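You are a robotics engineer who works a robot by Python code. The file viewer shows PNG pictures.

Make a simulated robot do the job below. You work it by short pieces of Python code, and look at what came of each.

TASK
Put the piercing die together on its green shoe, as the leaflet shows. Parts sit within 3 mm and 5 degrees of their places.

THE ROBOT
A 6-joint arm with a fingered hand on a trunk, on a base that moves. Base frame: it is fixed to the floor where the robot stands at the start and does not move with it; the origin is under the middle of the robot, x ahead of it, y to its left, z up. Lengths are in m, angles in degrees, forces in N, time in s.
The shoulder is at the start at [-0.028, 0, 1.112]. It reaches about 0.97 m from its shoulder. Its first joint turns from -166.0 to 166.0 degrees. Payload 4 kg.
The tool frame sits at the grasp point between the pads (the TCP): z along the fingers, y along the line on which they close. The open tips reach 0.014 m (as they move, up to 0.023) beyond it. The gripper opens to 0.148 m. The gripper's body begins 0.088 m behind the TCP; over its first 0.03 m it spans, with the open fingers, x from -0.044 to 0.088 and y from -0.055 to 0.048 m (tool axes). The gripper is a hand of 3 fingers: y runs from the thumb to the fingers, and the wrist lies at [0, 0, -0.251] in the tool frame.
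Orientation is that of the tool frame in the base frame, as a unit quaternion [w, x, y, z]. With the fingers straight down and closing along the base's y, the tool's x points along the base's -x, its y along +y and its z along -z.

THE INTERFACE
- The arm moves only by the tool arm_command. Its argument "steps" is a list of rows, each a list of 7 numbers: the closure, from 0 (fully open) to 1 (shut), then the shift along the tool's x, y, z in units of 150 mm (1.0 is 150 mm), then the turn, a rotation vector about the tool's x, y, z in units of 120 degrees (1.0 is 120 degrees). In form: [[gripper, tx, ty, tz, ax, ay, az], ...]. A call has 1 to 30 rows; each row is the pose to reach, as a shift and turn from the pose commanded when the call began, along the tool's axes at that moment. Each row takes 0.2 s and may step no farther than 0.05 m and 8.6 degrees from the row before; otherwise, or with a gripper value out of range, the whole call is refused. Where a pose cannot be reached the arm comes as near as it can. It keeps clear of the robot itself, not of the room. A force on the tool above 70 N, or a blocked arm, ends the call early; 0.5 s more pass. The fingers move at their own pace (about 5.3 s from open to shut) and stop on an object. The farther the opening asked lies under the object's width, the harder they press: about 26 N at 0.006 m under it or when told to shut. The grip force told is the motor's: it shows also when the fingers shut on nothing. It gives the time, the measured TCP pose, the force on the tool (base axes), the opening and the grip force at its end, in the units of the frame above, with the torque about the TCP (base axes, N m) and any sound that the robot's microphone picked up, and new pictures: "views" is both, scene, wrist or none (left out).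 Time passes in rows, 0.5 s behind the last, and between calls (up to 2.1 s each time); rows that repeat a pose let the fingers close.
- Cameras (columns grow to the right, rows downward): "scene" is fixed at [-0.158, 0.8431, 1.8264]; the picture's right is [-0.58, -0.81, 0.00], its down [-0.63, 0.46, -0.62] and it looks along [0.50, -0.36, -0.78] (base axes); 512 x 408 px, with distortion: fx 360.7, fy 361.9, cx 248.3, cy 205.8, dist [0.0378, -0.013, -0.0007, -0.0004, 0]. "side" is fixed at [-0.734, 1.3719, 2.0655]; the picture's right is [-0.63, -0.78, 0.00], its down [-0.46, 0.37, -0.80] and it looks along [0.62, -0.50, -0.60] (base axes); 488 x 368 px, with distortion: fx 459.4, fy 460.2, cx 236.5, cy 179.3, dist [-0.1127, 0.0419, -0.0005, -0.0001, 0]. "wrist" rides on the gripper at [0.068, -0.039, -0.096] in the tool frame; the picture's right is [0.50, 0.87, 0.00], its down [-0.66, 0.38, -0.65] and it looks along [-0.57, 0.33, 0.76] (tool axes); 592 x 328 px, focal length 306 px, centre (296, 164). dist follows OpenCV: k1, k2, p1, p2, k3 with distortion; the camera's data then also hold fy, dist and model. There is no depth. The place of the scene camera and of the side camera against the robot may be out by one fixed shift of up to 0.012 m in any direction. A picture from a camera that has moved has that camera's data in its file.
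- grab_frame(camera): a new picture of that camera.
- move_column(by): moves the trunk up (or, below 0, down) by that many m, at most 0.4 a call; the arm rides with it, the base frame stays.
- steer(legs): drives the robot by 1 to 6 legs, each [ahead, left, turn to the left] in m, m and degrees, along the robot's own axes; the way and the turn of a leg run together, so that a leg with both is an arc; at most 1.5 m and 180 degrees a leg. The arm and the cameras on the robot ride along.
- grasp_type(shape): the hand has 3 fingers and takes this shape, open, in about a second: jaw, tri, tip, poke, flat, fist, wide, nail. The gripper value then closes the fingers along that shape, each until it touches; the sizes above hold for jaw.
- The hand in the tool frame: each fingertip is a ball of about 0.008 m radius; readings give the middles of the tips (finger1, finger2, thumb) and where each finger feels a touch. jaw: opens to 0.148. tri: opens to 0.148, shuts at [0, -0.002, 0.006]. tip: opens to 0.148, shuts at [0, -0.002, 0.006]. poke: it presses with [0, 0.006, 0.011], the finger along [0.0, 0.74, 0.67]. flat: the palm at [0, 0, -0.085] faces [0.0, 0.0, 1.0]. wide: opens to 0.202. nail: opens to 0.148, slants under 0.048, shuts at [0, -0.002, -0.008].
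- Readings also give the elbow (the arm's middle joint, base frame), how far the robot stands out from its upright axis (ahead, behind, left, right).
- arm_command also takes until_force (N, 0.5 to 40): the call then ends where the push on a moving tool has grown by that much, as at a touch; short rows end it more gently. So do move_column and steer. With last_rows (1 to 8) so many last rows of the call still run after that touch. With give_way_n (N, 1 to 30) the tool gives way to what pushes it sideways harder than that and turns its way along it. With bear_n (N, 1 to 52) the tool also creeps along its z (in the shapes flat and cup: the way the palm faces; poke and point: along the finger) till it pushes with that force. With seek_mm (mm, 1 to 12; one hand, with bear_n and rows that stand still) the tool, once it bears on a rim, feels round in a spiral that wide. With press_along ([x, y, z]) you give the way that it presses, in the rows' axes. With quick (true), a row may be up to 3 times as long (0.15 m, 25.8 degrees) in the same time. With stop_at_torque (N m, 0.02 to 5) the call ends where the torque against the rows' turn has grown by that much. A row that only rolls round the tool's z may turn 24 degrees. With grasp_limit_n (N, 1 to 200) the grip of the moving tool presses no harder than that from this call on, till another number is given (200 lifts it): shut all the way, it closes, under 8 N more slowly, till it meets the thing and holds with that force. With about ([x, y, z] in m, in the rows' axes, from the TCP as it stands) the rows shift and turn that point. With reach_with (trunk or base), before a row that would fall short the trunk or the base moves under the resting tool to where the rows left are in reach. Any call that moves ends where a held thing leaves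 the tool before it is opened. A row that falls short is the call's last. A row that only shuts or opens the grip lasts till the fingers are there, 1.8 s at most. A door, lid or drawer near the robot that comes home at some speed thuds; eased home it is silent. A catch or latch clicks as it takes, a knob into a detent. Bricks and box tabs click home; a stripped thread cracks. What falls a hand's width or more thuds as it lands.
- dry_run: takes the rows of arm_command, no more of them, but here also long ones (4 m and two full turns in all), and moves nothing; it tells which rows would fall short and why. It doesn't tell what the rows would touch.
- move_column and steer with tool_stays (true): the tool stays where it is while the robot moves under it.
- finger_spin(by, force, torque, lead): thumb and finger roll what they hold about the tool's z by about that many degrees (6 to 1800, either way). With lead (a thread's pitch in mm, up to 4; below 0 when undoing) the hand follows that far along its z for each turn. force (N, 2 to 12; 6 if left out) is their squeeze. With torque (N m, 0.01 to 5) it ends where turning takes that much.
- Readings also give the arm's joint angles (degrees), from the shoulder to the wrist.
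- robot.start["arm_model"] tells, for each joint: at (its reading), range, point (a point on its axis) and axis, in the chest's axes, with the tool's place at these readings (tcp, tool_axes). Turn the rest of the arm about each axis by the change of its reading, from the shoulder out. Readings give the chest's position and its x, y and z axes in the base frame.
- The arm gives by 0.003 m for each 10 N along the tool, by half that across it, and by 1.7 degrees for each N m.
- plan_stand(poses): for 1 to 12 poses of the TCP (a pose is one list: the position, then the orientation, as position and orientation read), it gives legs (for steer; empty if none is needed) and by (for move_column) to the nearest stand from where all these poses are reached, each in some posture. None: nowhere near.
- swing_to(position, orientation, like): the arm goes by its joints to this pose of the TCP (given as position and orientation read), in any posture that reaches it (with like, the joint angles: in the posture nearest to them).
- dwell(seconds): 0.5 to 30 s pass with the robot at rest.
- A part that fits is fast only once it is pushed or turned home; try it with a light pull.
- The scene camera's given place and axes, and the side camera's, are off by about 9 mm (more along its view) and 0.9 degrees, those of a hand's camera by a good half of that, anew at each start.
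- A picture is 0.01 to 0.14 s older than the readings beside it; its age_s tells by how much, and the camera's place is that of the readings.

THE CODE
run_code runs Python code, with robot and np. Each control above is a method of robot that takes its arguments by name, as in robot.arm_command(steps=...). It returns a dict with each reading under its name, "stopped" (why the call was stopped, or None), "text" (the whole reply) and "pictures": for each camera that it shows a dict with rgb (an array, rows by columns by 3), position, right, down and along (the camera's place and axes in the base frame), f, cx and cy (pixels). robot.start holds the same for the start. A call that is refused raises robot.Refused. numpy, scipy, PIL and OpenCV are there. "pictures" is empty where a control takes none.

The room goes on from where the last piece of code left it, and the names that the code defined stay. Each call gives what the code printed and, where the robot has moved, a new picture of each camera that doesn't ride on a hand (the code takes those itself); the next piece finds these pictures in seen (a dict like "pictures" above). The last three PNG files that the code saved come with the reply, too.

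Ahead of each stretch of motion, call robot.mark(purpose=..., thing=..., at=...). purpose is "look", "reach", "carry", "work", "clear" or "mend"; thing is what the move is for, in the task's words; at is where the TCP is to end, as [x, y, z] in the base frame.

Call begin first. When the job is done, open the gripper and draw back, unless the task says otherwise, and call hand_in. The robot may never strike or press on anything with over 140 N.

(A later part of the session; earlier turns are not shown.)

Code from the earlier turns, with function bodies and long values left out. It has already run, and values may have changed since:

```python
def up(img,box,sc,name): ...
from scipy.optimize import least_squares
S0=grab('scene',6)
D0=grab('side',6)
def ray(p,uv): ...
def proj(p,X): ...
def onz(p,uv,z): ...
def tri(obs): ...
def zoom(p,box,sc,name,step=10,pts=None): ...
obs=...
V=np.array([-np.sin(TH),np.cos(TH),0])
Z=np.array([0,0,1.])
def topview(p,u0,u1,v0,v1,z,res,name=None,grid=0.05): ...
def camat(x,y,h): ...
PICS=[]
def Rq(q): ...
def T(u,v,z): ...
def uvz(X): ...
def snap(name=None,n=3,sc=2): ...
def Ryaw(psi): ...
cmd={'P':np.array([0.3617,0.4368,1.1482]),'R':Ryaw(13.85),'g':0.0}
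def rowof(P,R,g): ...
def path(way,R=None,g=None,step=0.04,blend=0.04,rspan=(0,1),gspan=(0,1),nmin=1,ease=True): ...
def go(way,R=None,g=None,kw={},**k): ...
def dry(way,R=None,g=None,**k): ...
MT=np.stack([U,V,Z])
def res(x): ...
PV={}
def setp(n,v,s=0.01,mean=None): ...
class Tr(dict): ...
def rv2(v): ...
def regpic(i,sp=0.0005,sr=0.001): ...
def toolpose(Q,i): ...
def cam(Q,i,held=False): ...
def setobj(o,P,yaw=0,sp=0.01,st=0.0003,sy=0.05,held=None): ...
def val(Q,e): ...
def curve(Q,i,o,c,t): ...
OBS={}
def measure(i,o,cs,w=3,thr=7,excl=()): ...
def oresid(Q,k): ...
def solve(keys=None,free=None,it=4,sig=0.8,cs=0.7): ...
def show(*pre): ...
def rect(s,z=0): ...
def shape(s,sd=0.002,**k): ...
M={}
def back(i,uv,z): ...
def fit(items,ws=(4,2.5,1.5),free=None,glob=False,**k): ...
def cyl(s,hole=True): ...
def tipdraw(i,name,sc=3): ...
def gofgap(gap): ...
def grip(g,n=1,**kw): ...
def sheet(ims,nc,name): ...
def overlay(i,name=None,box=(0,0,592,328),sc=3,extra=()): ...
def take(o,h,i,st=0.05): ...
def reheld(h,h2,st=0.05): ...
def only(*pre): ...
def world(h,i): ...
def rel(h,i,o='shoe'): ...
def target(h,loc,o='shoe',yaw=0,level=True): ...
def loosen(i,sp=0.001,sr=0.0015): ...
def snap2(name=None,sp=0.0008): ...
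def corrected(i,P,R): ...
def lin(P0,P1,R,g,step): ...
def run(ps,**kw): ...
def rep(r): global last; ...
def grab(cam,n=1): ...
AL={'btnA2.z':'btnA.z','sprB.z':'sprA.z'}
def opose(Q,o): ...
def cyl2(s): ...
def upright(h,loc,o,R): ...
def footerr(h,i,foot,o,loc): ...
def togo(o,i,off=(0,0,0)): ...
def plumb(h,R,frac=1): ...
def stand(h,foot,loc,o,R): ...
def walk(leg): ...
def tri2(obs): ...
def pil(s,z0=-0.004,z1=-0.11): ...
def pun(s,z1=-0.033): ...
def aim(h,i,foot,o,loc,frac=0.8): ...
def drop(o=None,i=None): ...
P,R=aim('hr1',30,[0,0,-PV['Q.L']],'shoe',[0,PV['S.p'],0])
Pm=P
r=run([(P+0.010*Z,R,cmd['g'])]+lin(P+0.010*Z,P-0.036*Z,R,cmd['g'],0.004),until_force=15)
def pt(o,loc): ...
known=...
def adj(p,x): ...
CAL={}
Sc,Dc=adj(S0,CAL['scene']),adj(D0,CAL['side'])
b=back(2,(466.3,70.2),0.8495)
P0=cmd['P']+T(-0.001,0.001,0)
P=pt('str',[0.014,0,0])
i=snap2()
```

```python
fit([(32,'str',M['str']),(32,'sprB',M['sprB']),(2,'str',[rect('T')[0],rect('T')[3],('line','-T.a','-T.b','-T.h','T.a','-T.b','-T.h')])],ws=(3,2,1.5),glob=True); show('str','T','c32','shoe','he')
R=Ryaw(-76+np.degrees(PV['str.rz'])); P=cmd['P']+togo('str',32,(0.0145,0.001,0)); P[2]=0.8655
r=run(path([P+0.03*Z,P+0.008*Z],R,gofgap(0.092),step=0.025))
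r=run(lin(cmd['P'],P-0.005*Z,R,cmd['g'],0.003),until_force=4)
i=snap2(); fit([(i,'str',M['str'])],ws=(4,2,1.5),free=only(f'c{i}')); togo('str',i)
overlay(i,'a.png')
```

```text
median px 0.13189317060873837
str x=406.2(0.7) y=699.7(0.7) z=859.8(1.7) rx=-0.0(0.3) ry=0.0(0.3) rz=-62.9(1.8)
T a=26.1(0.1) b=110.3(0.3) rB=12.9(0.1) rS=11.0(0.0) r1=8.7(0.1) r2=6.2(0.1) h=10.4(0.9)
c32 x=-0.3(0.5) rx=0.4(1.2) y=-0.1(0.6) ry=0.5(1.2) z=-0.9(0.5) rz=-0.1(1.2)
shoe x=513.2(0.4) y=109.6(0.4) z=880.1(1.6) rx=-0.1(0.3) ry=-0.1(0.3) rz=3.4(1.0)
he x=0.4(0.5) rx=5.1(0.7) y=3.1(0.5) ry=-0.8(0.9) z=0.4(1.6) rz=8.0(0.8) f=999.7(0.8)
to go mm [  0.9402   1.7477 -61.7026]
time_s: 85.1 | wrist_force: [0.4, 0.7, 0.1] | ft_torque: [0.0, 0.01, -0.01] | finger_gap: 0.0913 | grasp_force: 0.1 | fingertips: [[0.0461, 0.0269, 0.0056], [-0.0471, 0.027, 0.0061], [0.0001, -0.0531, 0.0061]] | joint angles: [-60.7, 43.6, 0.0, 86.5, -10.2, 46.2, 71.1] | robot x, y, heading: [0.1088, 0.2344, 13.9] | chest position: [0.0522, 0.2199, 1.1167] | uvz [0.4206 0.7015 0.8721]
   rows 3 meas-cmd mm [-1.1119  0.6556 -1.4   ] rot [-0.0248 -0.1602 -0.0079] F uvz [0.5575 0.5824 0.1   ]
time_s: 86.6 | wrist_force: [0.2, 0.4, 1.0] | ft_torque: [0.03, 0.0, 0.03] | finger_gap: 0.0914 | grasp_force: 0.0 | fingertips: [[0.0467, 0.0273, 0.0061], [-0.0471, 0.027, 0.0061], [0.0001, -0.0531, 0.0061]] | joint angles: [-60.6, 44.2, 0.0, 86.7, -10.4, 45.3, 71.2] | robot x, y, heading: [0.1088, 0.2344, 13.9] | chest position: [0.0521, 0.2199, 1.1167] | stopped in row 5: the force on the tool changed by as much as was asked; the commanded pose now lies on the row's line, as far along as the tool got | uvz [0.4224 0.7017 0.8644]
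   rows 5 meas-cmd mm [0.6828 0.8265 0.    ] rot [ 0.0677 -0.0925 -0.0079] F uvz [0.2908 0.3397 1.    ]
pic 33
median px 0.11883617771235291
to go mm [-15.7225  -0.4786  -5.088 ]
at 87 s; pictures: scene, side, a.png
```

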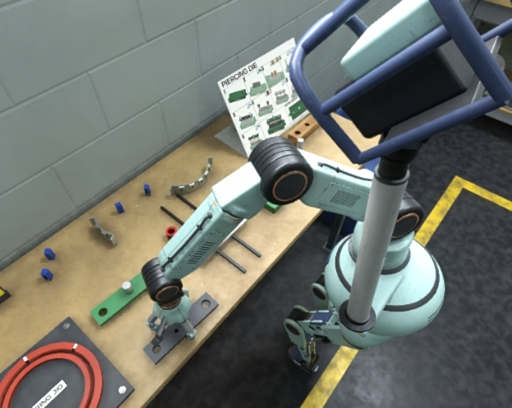

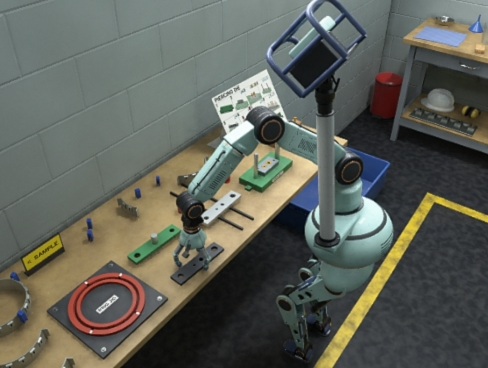

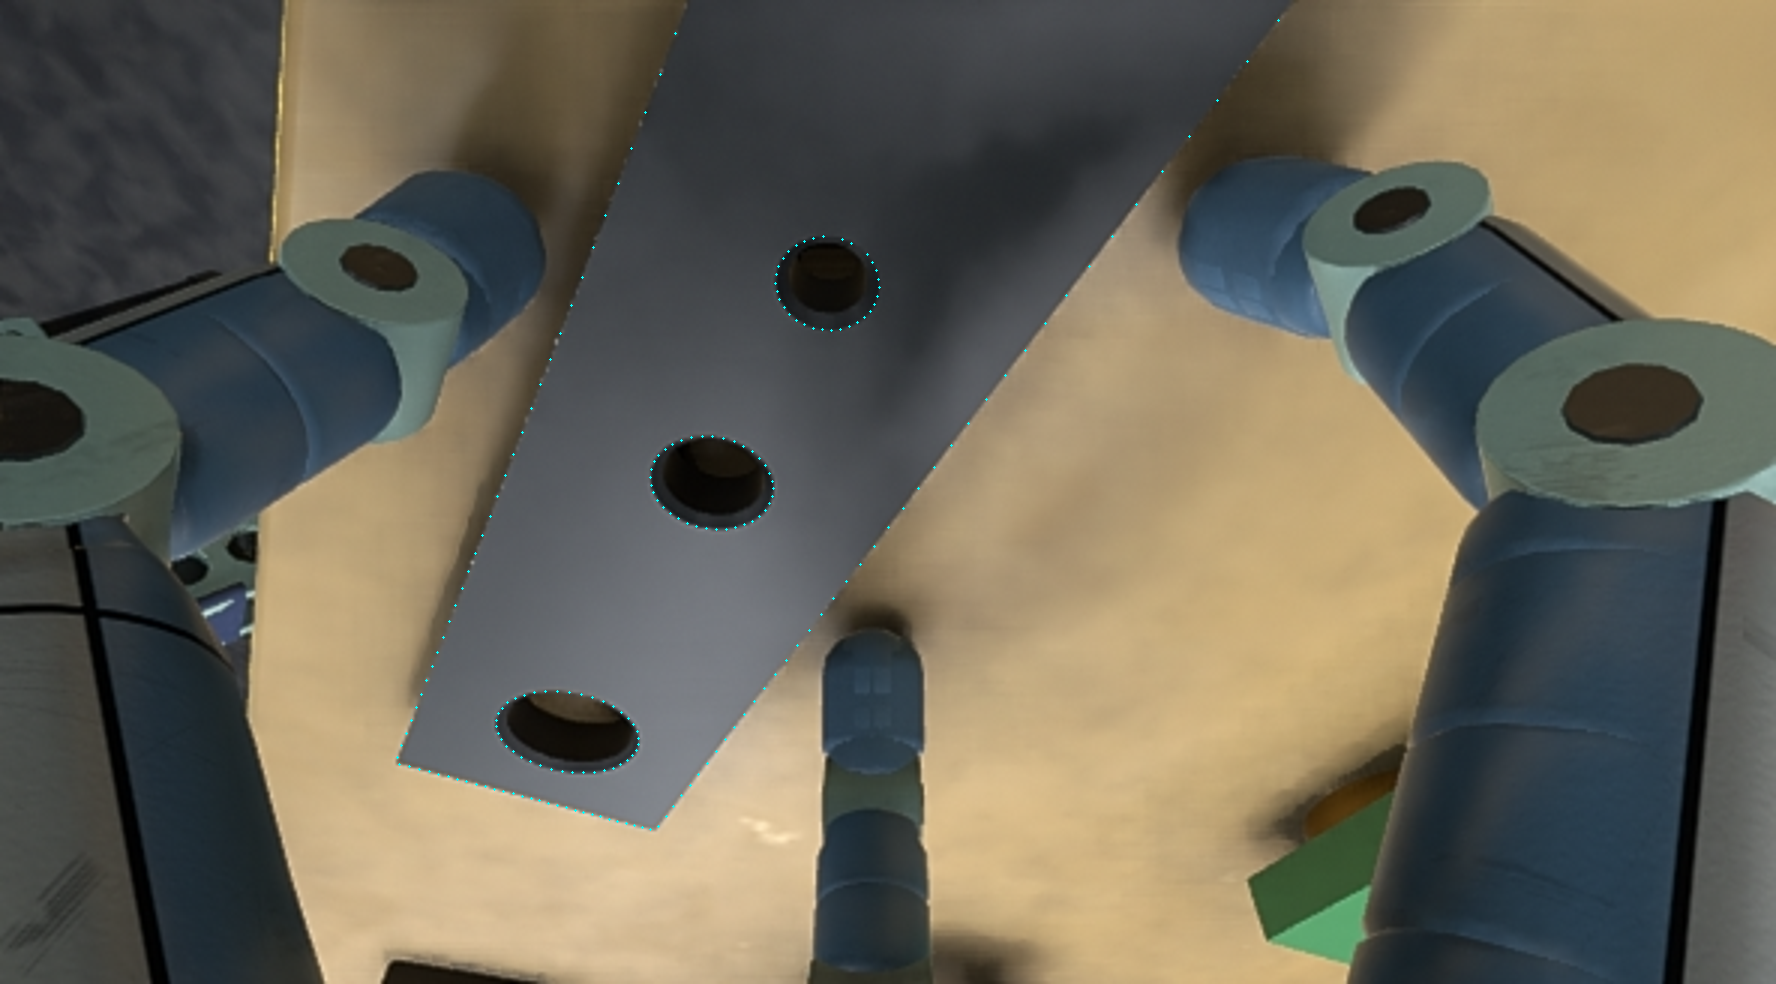

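```python
Pn=cmd['P']-0.0015*Z
r=run([(Pn,cmd['R'],cmd['g']+0.035)]+[(Pn,cmd['R'],0.645)]*2)
i=snap2(); take('str','ht0',33)
fit([(i,'ht0',M['str'])],ws=(8,4,2,1.5),free=only('ht0')); show('ht0'); rel('ht0',i,'str')
overlay(i,'a.png')
```

```text
time_s: 87.9 | wrist_force: [-2.5, -0.8, 4.0] | mean force: [-1.63, -0.74, 2.4] | ft_torque: [0.0, -0.2, 0.06] | finger_gap: 0.0572 | grasp_force: 23.8 | fingertips: [[0.0119, 0.0177, 0.0001], [-0.0108, 0.0187, -0.0012], [-0.0001, -0.0441, 0.0064]] | touch: [[0.011, 0.0127, 0.0058], [-0.011, 0.0136, 0.0044], [0.0003, -0.039, 0.006]] | joint angles: [-60.8, 44.1, 0.0, 86.8, -10.7, 45.2, 71.6] | robot x, y, heading: [0.1087, 0.2344, 13.9] | chest position: [0.0518, 0.2196, 1.1167] | uvz [0.4204 0.7015 0.8646]
   rows 3 meas-cmd mm [-1.3059  0.704   1.7   ] rot [ 0.0857 -0.505   0.0655] F uvz [-2.6193 -0.1714  4.    ]
pic 34
median px 0.11308675161527382
ht0 x=-1.8(0.2) y=-13.6(0.1) z=5.2(0.2) rx=-0.0(1.5) ry=6.2(5.0) rz=-1.0(0.9)
ht0 rel str mm [ 1.0344  0.123  -0.9264] deg [0.0289 0.0411 0.0353]
at 88 s; pictures: scene, side, a.png
```

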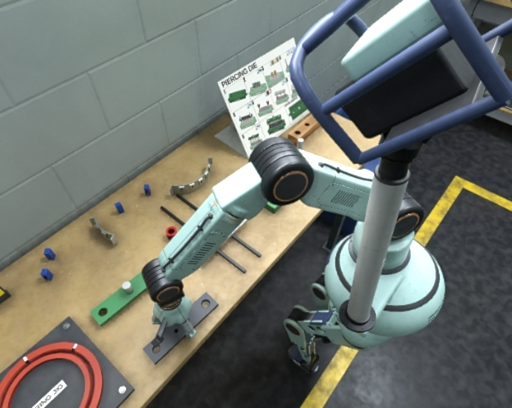

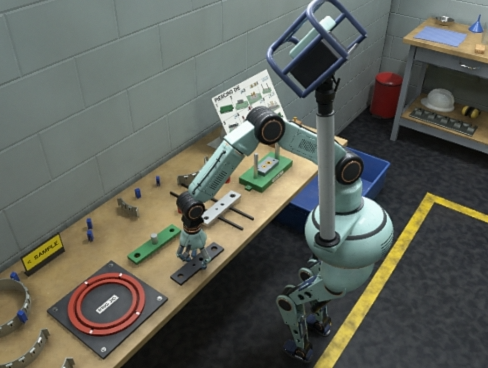

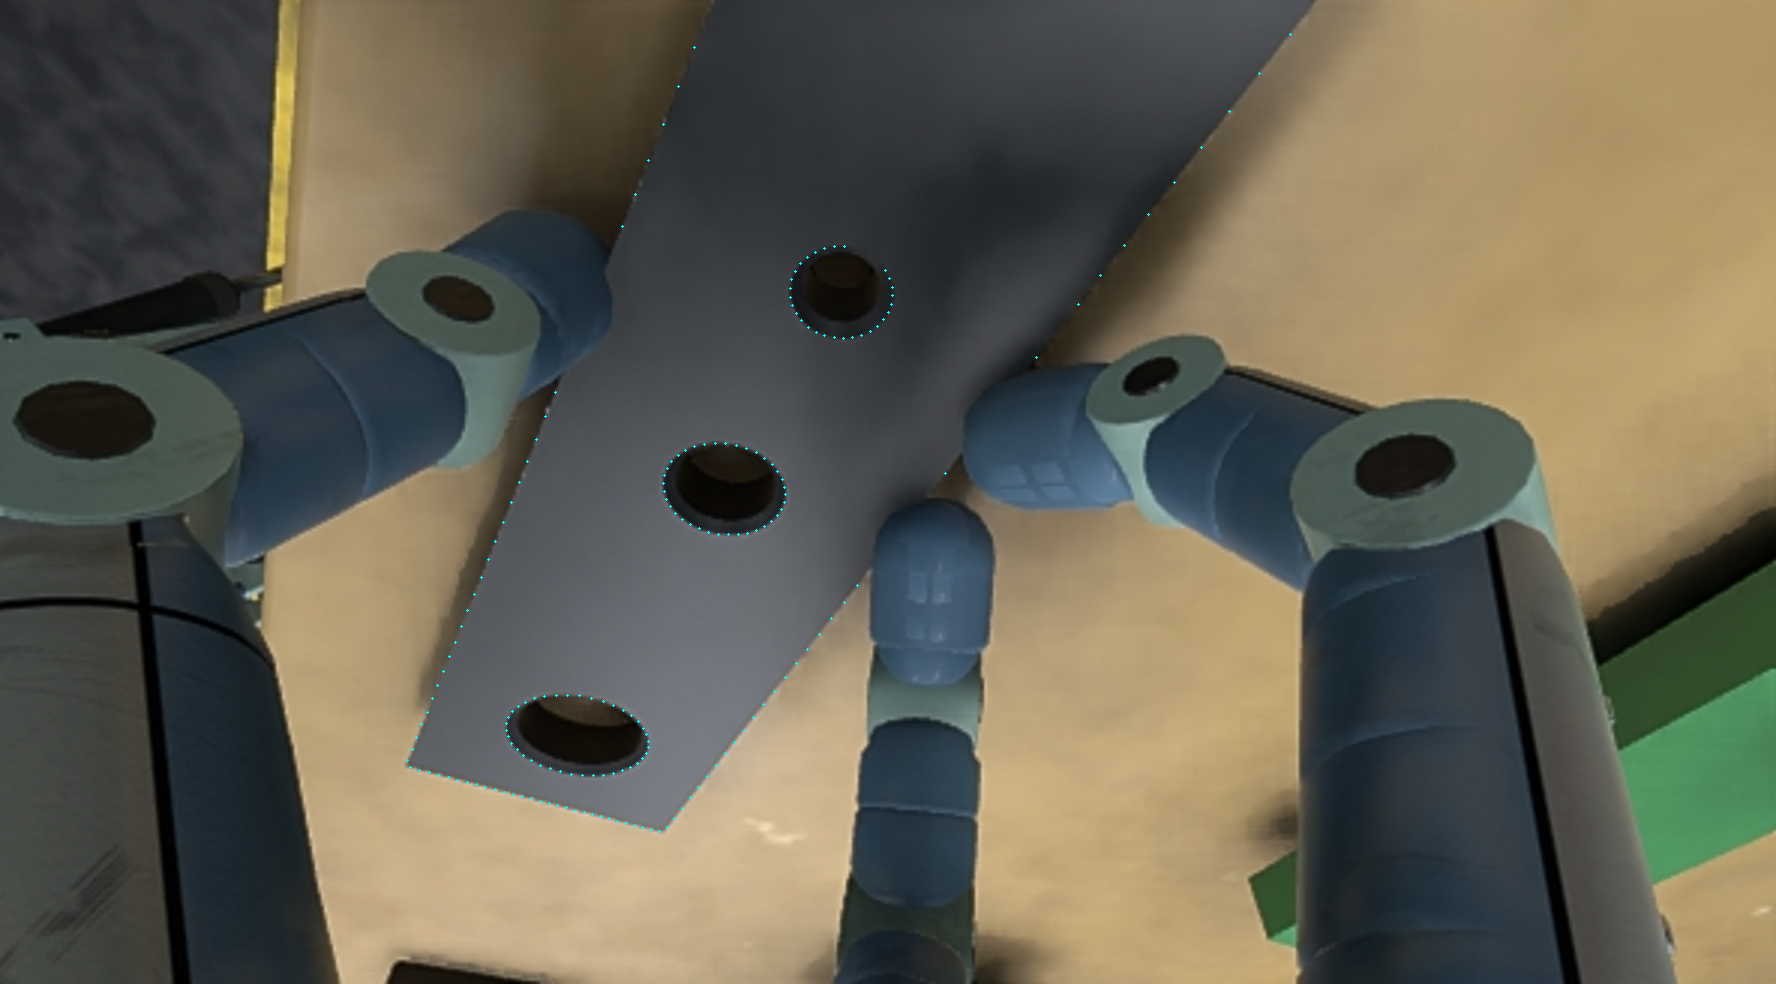

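```python
ex=MT.T@opose(PV,'str')[1][:,0]
Pn=cmd['P']+0.0018*Z; Pn2=Pn-0.0105*ex-0.001*V
robot.mark(purpose='mend',thing='stripper plate',at=list(Pn2))
gs=np.linspace(cmd['g'],gofgap(0.122),14)[1:]
r=run([(Pn+(Pn2-Pn)*np.clip((k-7)/5,0,1),cmd['R'],g) for k,g in enumerate(gs)])
i=snap2(); setobj('str2',opose(PV,'str')[0],np.degrees(PV['str.rz'])); AL['str2.z']='str.z'
fit([(i,'str2',M['str'])],ws=(6,4,2,1.5),free=only('str2',f'c{i}')); togo('str2',i); show('str2')
overlay(i,'a.png')
```

```text
time_s: 92.3 | wrist_force: [-0.6, 0.3, 0.0] | ft_torque: [0.0, -0.03, -0.01] | finger_gap: 0.1187 | grasp_force: 0.1 | fingertips: [[0.0582, 0.0337, 0.0062], [-0.0594, 0.0335, 0.0065], [0.0007, -0.068, 0.0065]] | joint angles: [-61.6, 43.6, 0.0, 88.1, -10.6, 44.7, 72.4] | robot x, y, heading: [0.1087, 0.2344, 13.9] | chest position: [0.052, 0.2199, 1.1167] | uvz [0.409  0.6997 0.865 ]
   rows 13 meas-cmd mm [-2.2004 -0.7579  0.3   ] rot [ 0.1354 -0.185  -0.0079] F uvz [-0.5096  0.4362  0.    ]
pic 35
median px 0.11030018630807643
to go mm [-3.3929 -0.8321 -5.3827]
str2 x=406.9(0.8) y=698.9(0.8) z=859.8(0.0) rx=0.0(0.3) ry=0.0(0.3) rz=-63.1(1.6)
at 92 s; pictures: scene, side, a.png
```

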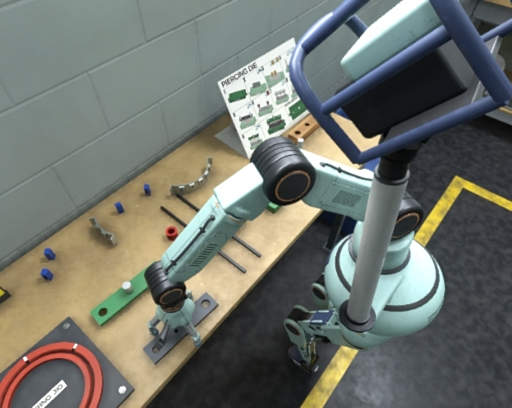

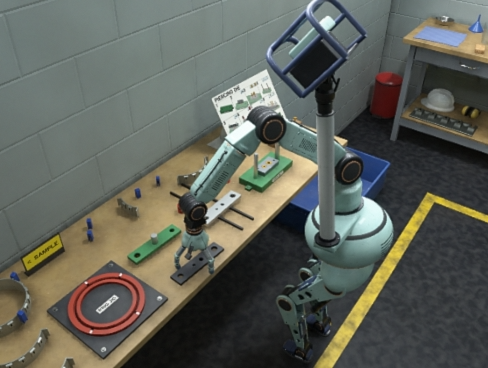

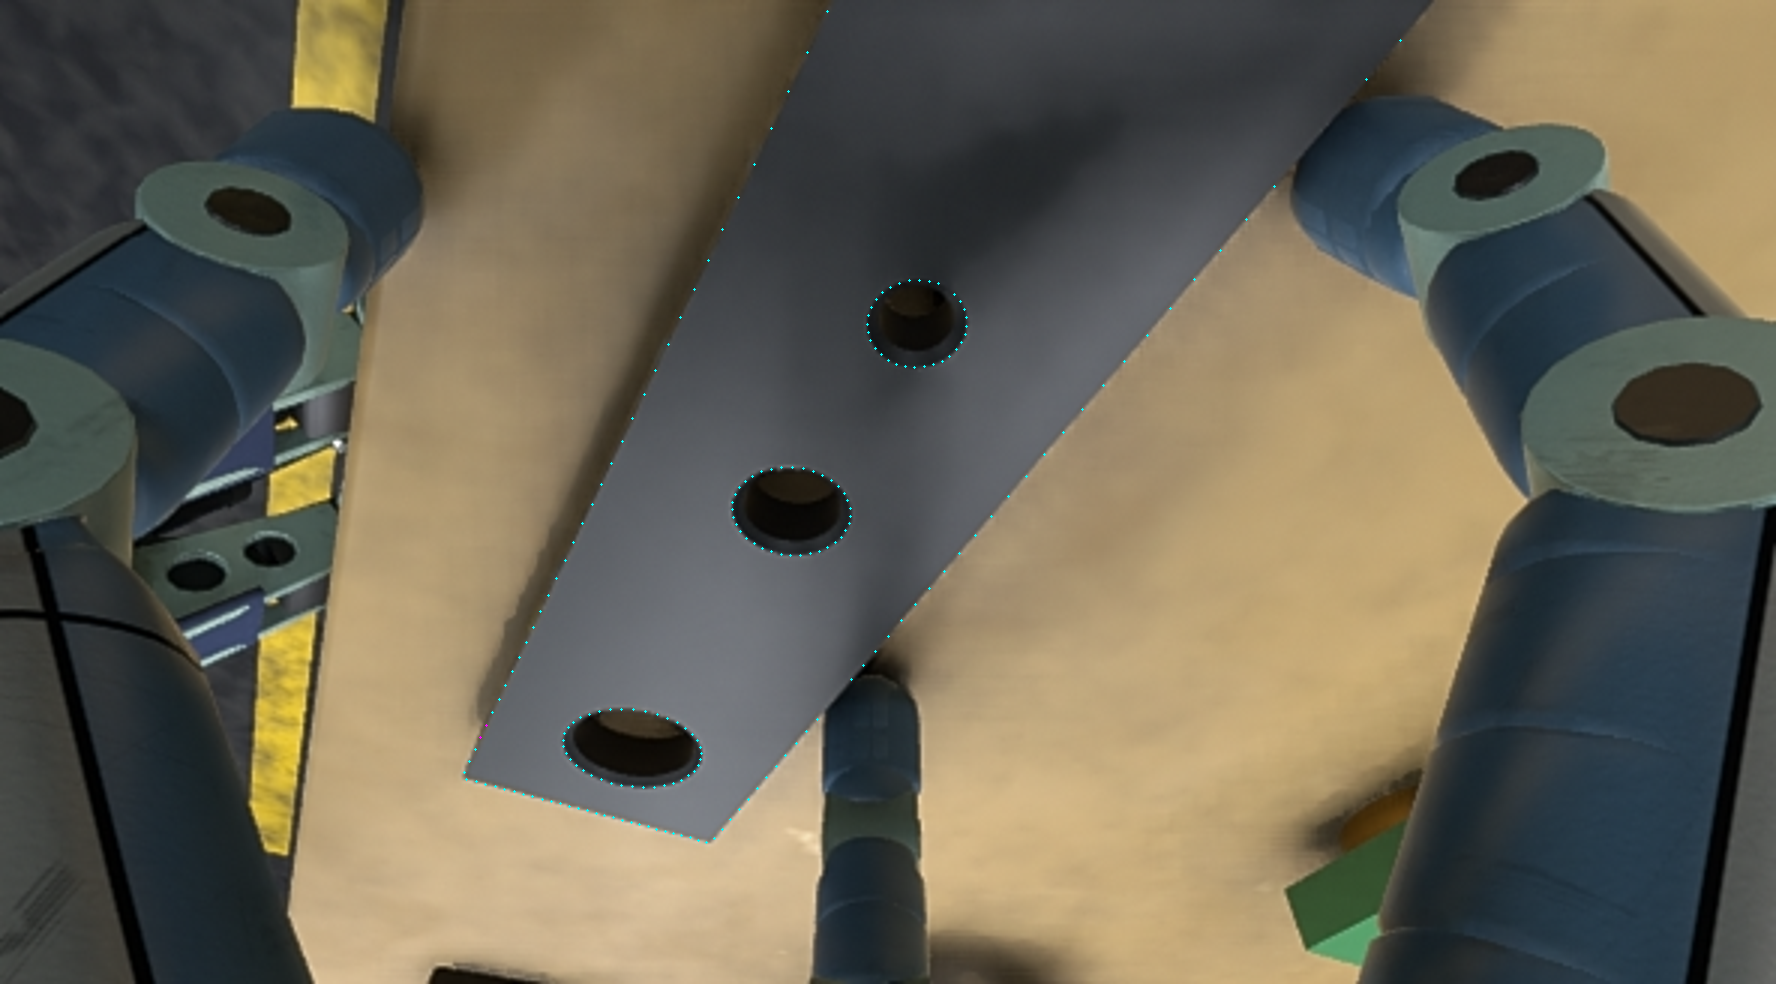

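```python
r=grip(gofgap(0.066),2,grasp_limit_n=16)
i=snap2(); take('str2','ht1',35)
fit([(i,'ht1',M['str'])],ws=(12,8,4,2,1.5),free=only('ht1')); show('ht1'); rel('ht1',i,'str2')
overlay(i,'a.png')
```

```text
time_s: 94.6 | wrist_force: [2.0, 0.1, 1.3] | mean force: [1.94, 0.53, 0.59] | ft_torque: [0.01, 0.0, -0.05] | finger_gap: 0.0636 | grasp_force: 2.1 | fingertips: [[0.0284, 0.0213, 0.0047], [-0.036, 0.0237, 0.0062], [0.0006, -0.0406, 0.0063]] | touch: [[0.0261, 0.0158, 0.0053], [-0.036, 0.0172, 0.0066], [0.0005, -0.0364, 0.006]] | joint angles: [-61.5, 43.5, 0.0, 88.1, -10.5, 44.7, 72.3] | robot x, y, heading: [0.1088, 0.2344, 13.9] | chest position: [0.0523, 0.2198, 1.1167] | uvz [0.4111 0.7016 0.8662]
   rows 2 meas-cmd mm [-0.0916  1.0868  1.5   ] rot [ 0.0677 -0.0924 -0.0959] F uvz [ 1.9648 -0.3868  1.3   ]
pic 36
median px 0.12485336107425682
ht1 x=-1.7(0.1) y=-10.3(0.1) z=6.2(0.2) rx=-1.0(1.4) ry=1.1(5.2) rz=30.0(0.9)
ht1 rel str2 mm [-5.9522  0.2132 -0.2041] deg [-0.0757  0.1141  1.6797]
at 95 s; pictures: scene, side, a.png
```

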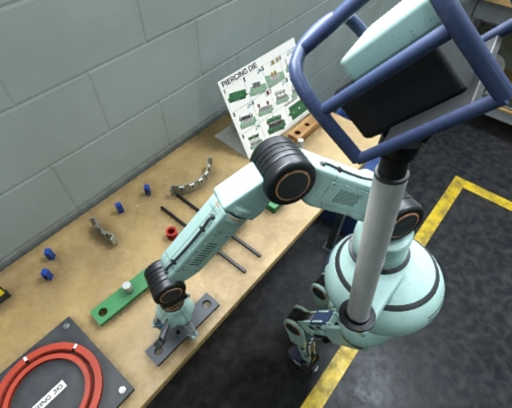

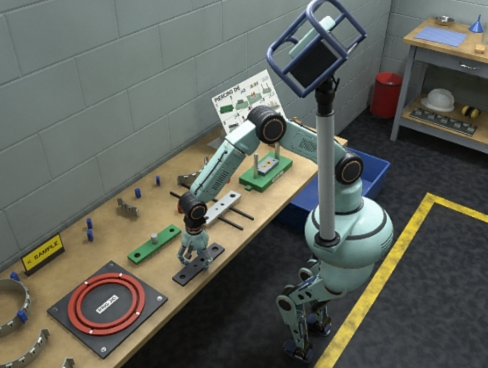

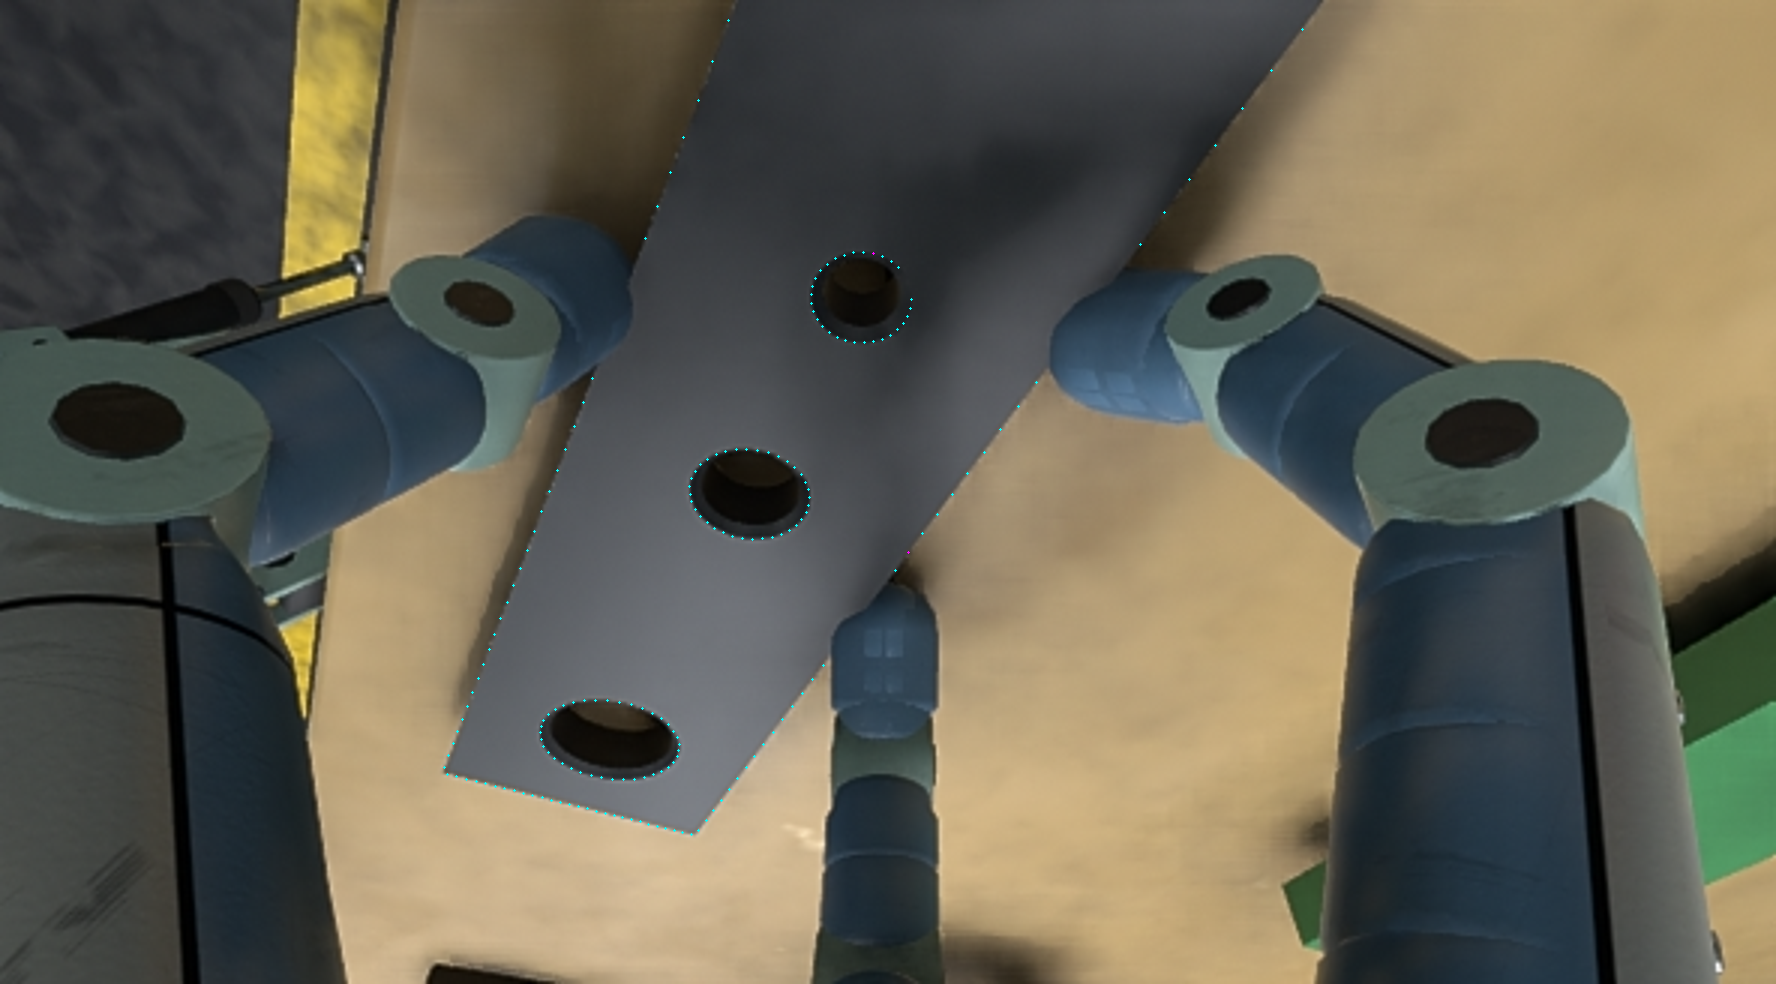

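```python
def about(P,R,ptool,rv):
    R2=R@rv2(np.radians(rv)); return P+R@np.array(ptool)-R2@np.array(ptool),R2
th=[0,-0.0406,0.006]
P1,R1=about(cmd['P']-0.001*Z,cmd['R'],th,[1.2,0,0]); P2,R2=about(cmd['P']-0.001*Z,cmd['R'],th,[2.2,0,0])
print((P2+R2@[0.03,0.022,0.006])[2]-(cmd['P']+cmd['R']@[0.03,0.022,0.006])[2])
r=run([(P1,R1,cmd['g']),(P2,R2,gofgap(0.055)),(P2,R2,gofgap(0.055)),(P2,R2,gofgap(0.055))],grasp_limit_n=17)
i=snap2(); reheld('ht1','ht2')
fit([(i,'ht2',M['str'])],ws=(10,8,4,2,1.5),free=only('ht2')); show('ht2'); rel('ht2',i,'str2')
def tipsin(h,i): Po,Ro=opose(PV,h); print('tips in part frame mm',((PICS[i]['tips']-Po)@Ro*1000).round(1).tolist())
tipsin('ht2',i)
overlay(i,'a.png')
```

```text
-0.00340307684887875
time_s: 95.9 | wrist_force: [2.9, 2.2, 5.1] | mean force: [2.26, 2.02, 4.29] | ft_torque: [-0.02, 0.02, 0.06] | finger_gap: 0.0618 | grasp_force: 17.4 | fingertips: [[0.0266, 0.0198, 0.0052], [-0.03, 0.0221, 0.0045], [0.0006, -0.0406, 0.0063]] | touch: [[0.0254, 0.0154, 0.0044], [-0.0297, 0.0168, 0.0046], [-0.0007, -0.0355, 0.0065]] | joint angles: [-60.6, 44.2, 0.0, 86.9, -7.5, 45.9, 69.1] | robot x, y, heading: [0.1088, 0.2344, 13.9] | chest position: [0.0523, 0.22, 1.1167] | uvz [0.4116 0.7009 0.8651]
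   rows 4 meas-cmd mm [0.1697 0.469  2.9629] rot [ 0.187  -0.1138  0.1498] F uvz [3.3461 1.4331 5.1   ]
pic 37
median px 0.11289748936082833
ht2 x=-1.9(0.1) y=-10.9(0.1) z=4.8(0.2) rx=0.0(1.5) ry=-38.5(5.1) rz=-2.8(0.9)
ht2 rel str2 mm [-6.2608 -0.1595 -0.266 ] deg [0.054  0.0989 1.6696]
tips in part frame mm [[31.4, 27.7, -1.3], [32.2, -28.9, -0.8], [-29.7, 3.4, -0.4]]
at 96 s; pictures: scene, side, a.png
```

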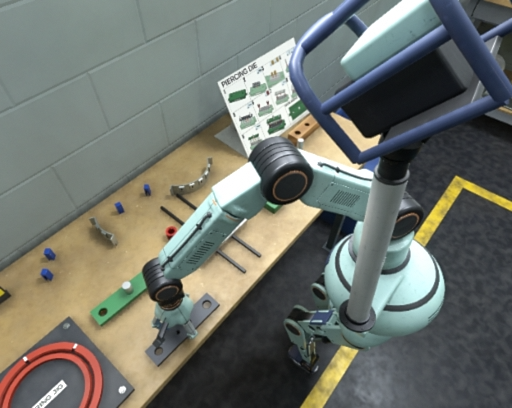

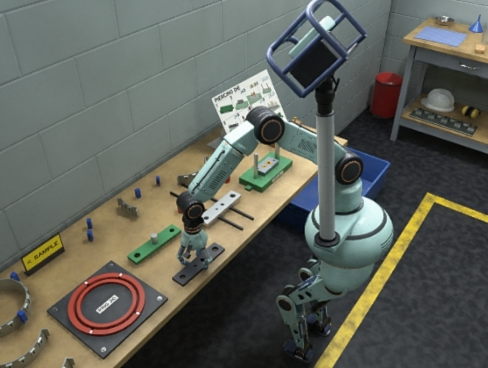

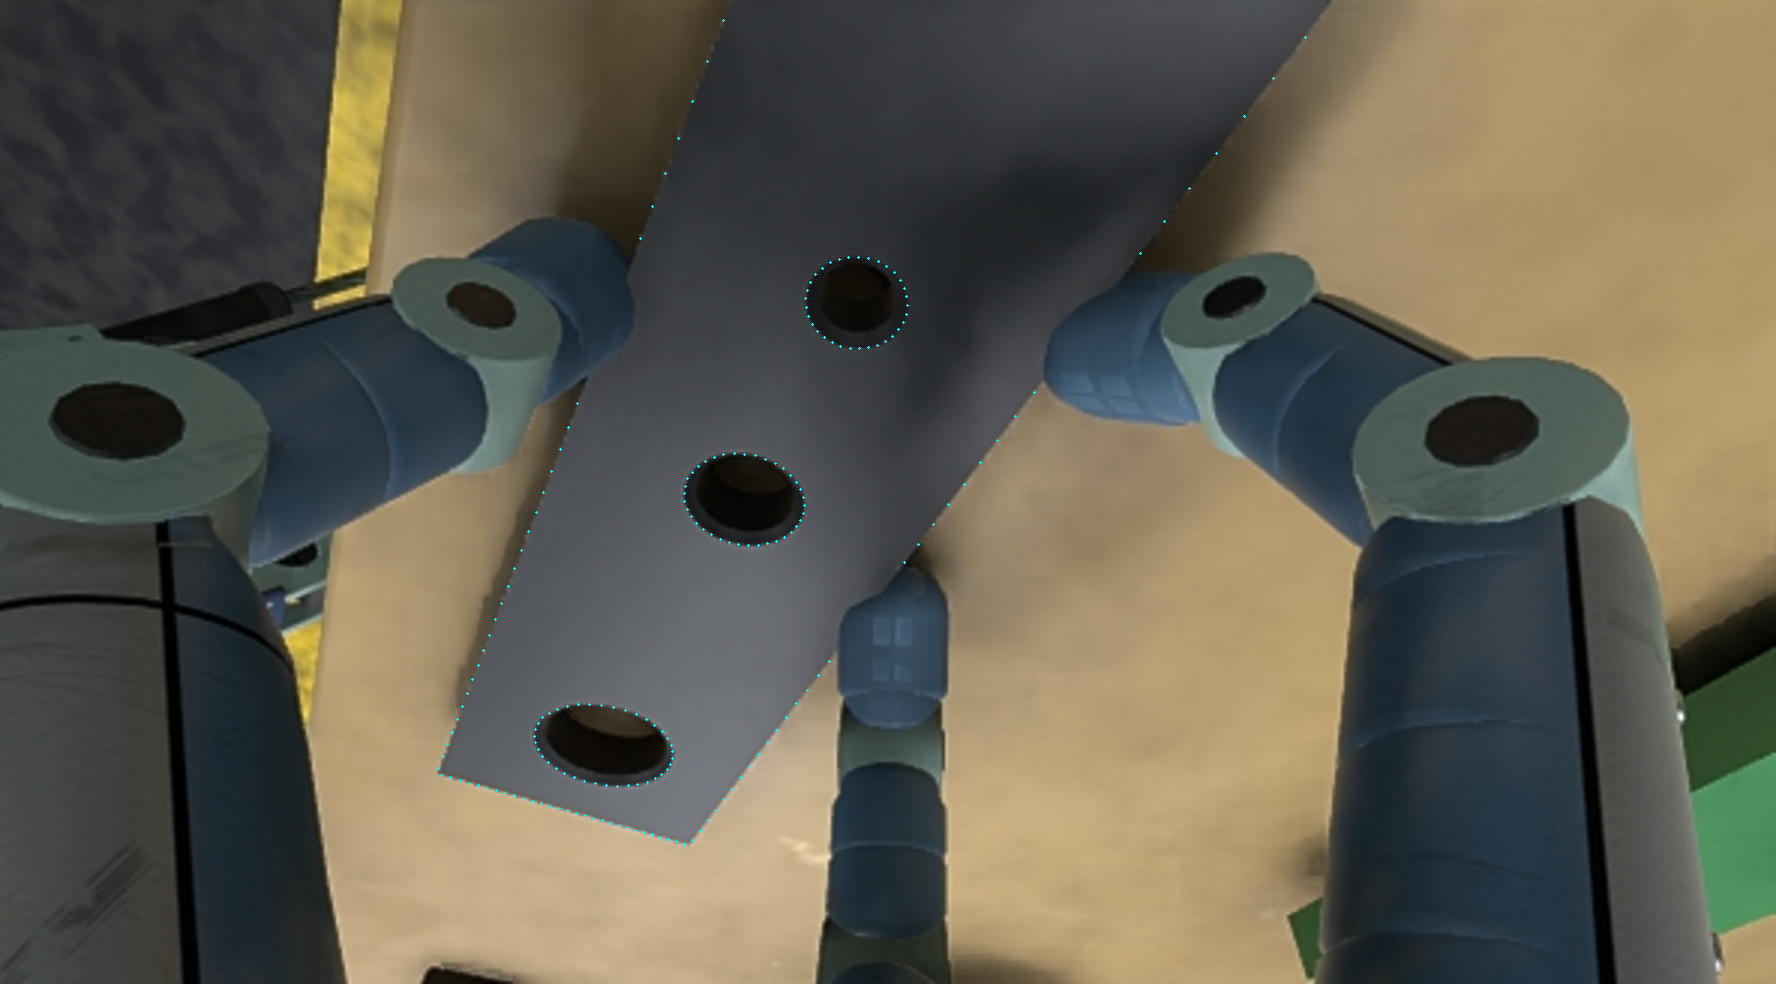

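```python
Pt,Rt=target('ht2',[0,0,0.0328])
robot.mark(purpose='carry',thing='stripper plate',at=list(Pt))
go([cmd['P']+0.022*Z],step=0.008)
i=snap2(); reheld('ht2','ht3')
fit([(i,'ht3',M['str'])],ws=(10,8,4,2,1.5),free=only('ht3')); show('ht3'); rel('ht3',i,'str2'); tipsin('ht3',i)
overlay(i,'a.png')
```

```text
time_s: 97.1 | wrist_force: [-0.3, -0.4, -9.9] | ft_torque: [0.02, -0.09, -0.06] | finger_gap: 0.0616 | grasp_force: 16.9 | fingertips: [[0.026, 0.0194, 0.0049], [-0.0318, 0.0191, 0.0059], [-0.0002, -0.0433, 0.0056]] | touch: [[0.0253, 0.0137, 0.0048], [-0.0325, 0.0137, 0.0053], [-0.0001, -0.0382, 0.0058]] | joint angles: [-60.9, 42.1, 0.0, 87.0, -7.6, 47.8, 69.4] | robot x, y, heading: [0.1088, 0.2344, 13.9] | chest position: [0.0522, 0.2204, 1.1167] | uvz [0.4109 0.6999 0.8834]
   rows 4 meas-cmd mm [-0.5088 -0.5985 -0.7371] rot [ 0.1344 -0.4336 -0.011 ] F uvz [-0.3879 -0.3155 -9.9   ]
pic 38
median px 0.09961954968868136
ht3 x=-2.8(0.1) y=-13.0(0.1) z=6.5(0.2) rx=10.0(1.5) ry=1.2(5.1) rz=-23.1(0.8)
ht3 rel str2 mm [-8.886  -1.5421 18.3148] deg [ 0.5768 -0.0429  0.2947]
tips in part frame mm [[32.5, 28.6, 0.3], [31.9, -29.2, -0.2], [-30.3, 2.7, 1.9]]
at 97 s; pictures: scene, side, a.png
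```

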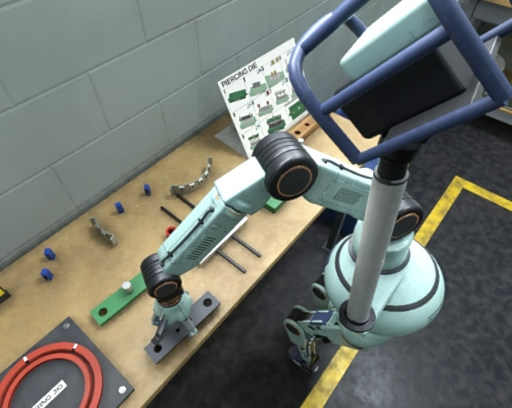

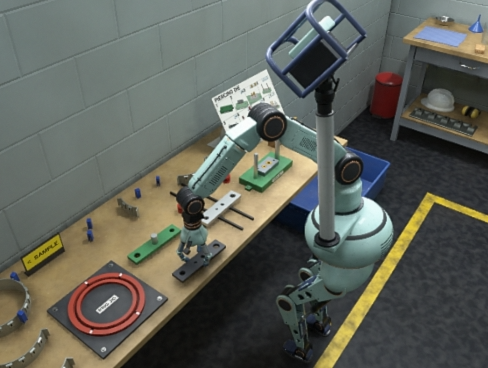

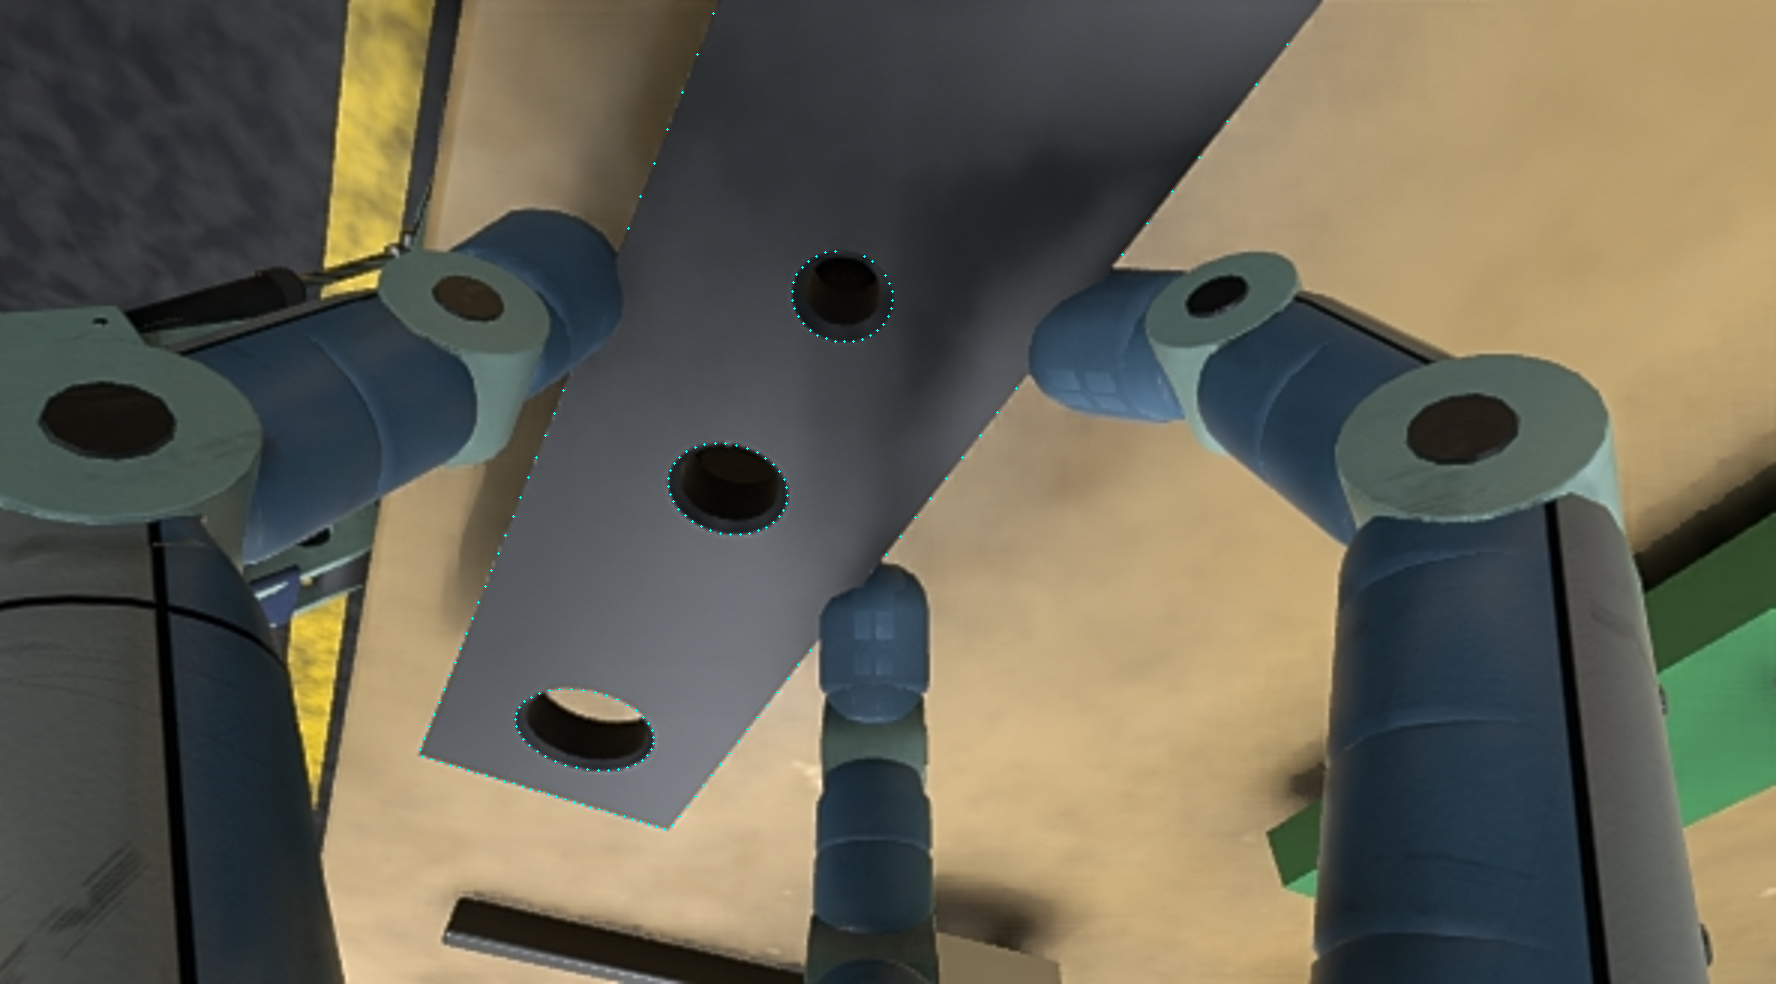

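```python
i=snap2(); reheld('ht3','ht4')
fit([(i,'ht4',M['str'])],ws=(4,2,1.5),free=only('ht4')); show('ht4'); tipsin('ht4',i)
print(abs(PICS[i]['f32']-PICS[38]['f32']).mean())
```

```text
pic 39
median px 0.09519375963834305
ht4 x=-2.8(0.1) y=-13.0(0.1) z=6.5(0.2) rx=-0.0(1.4) ry=-0.1(5.1) rz=-0.0(0.8)
tips in part frame mm [[32.5, 28.6, 0.3], [31.9, -29.2, -0.2], [-30.3, 2.7, 1.9]]
4.5349846
at 97 s; pictures: none, as the robot has not moved
```

```python
P,R=target('ht4',[0,0,0.124+0.0105]); P=P-T(0.0003,0.0003,0); print(uvz(P))
go([T(0.46,0.50,1.035),P+0.03*Z+0.02*V,P+0.009*Z],R,step=0.032,blend=0.06,rspan=(0,0.8))
i=snap2(); reheld('ht4','ht5')
fit([(i,'ht5',M['str'])],ws=(8,4,2,1.5),free=only('ht5')); show('ht5'); rel('ht5',i); tipsin('ht5',i)
for o,s in(('pB',-1),('pS',1)): setobj(o,MT@pt('shoe',[0,s*PV['S.p'],0.124]),st=0.01,sp=0.002)
overlay(i,'a.png',extra=[('shoe',rect('S')),('blk2',rect('B')),('pB',pil('Q')),('pS',pil('R'))])
```

```text
[0.526  0.1122 1.0206]
time_s: 100.7 | wrist_force: [0.1, 0.1, 0.3] | ft_torque: [-0.01, 0.0, -0.03] | finger_gap: 0.0541 | grasp_force: 0.1 | fingertips: [[0.0299, 0.0173, 0.0053], [-0.0305, 0.0169, 0.0061], [-0.0003, -0.0337, 0.0062]] | joint angles: [-21.8, 0.6, 0.0, 119.8, -3.2, 53.7, 24.0] | robot x, y, heading: [0.1088, 0.2343, 13.9] | chest position: [0.0521, 0.2197, 1.1167] | heard: thud | stopped in row 17: the held thing left the tool; the commanded pose is now the measured one | uvz [0.4894 0.3321 1.0431]
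   rows 27 meas-cmd mm [0. 0. 0.] rot [ 0.2756  0.0344 -0.4683] F uvz [0.1212 0.0728 0.3   ]
pic 40
median px 0.31903581424354166
ht5 x=-7.5(0.3) y=-10.5(0.1) z=10.3(0.5) rx=1.9(3.6) ry=28.5(13.7) rz=18.1(2.3)
ht5 rel shoe mm [-33.6224 214.8849 153.7021] deg [0.4009 1.6723 0.584 ]
tips in part frame mm [[28.6, 36.8, 4.6], [26.8, -23.6, 4.3], [-23.1, 7.8, 4.2]]
at 101 s; pictures: scene, side, a.png
```

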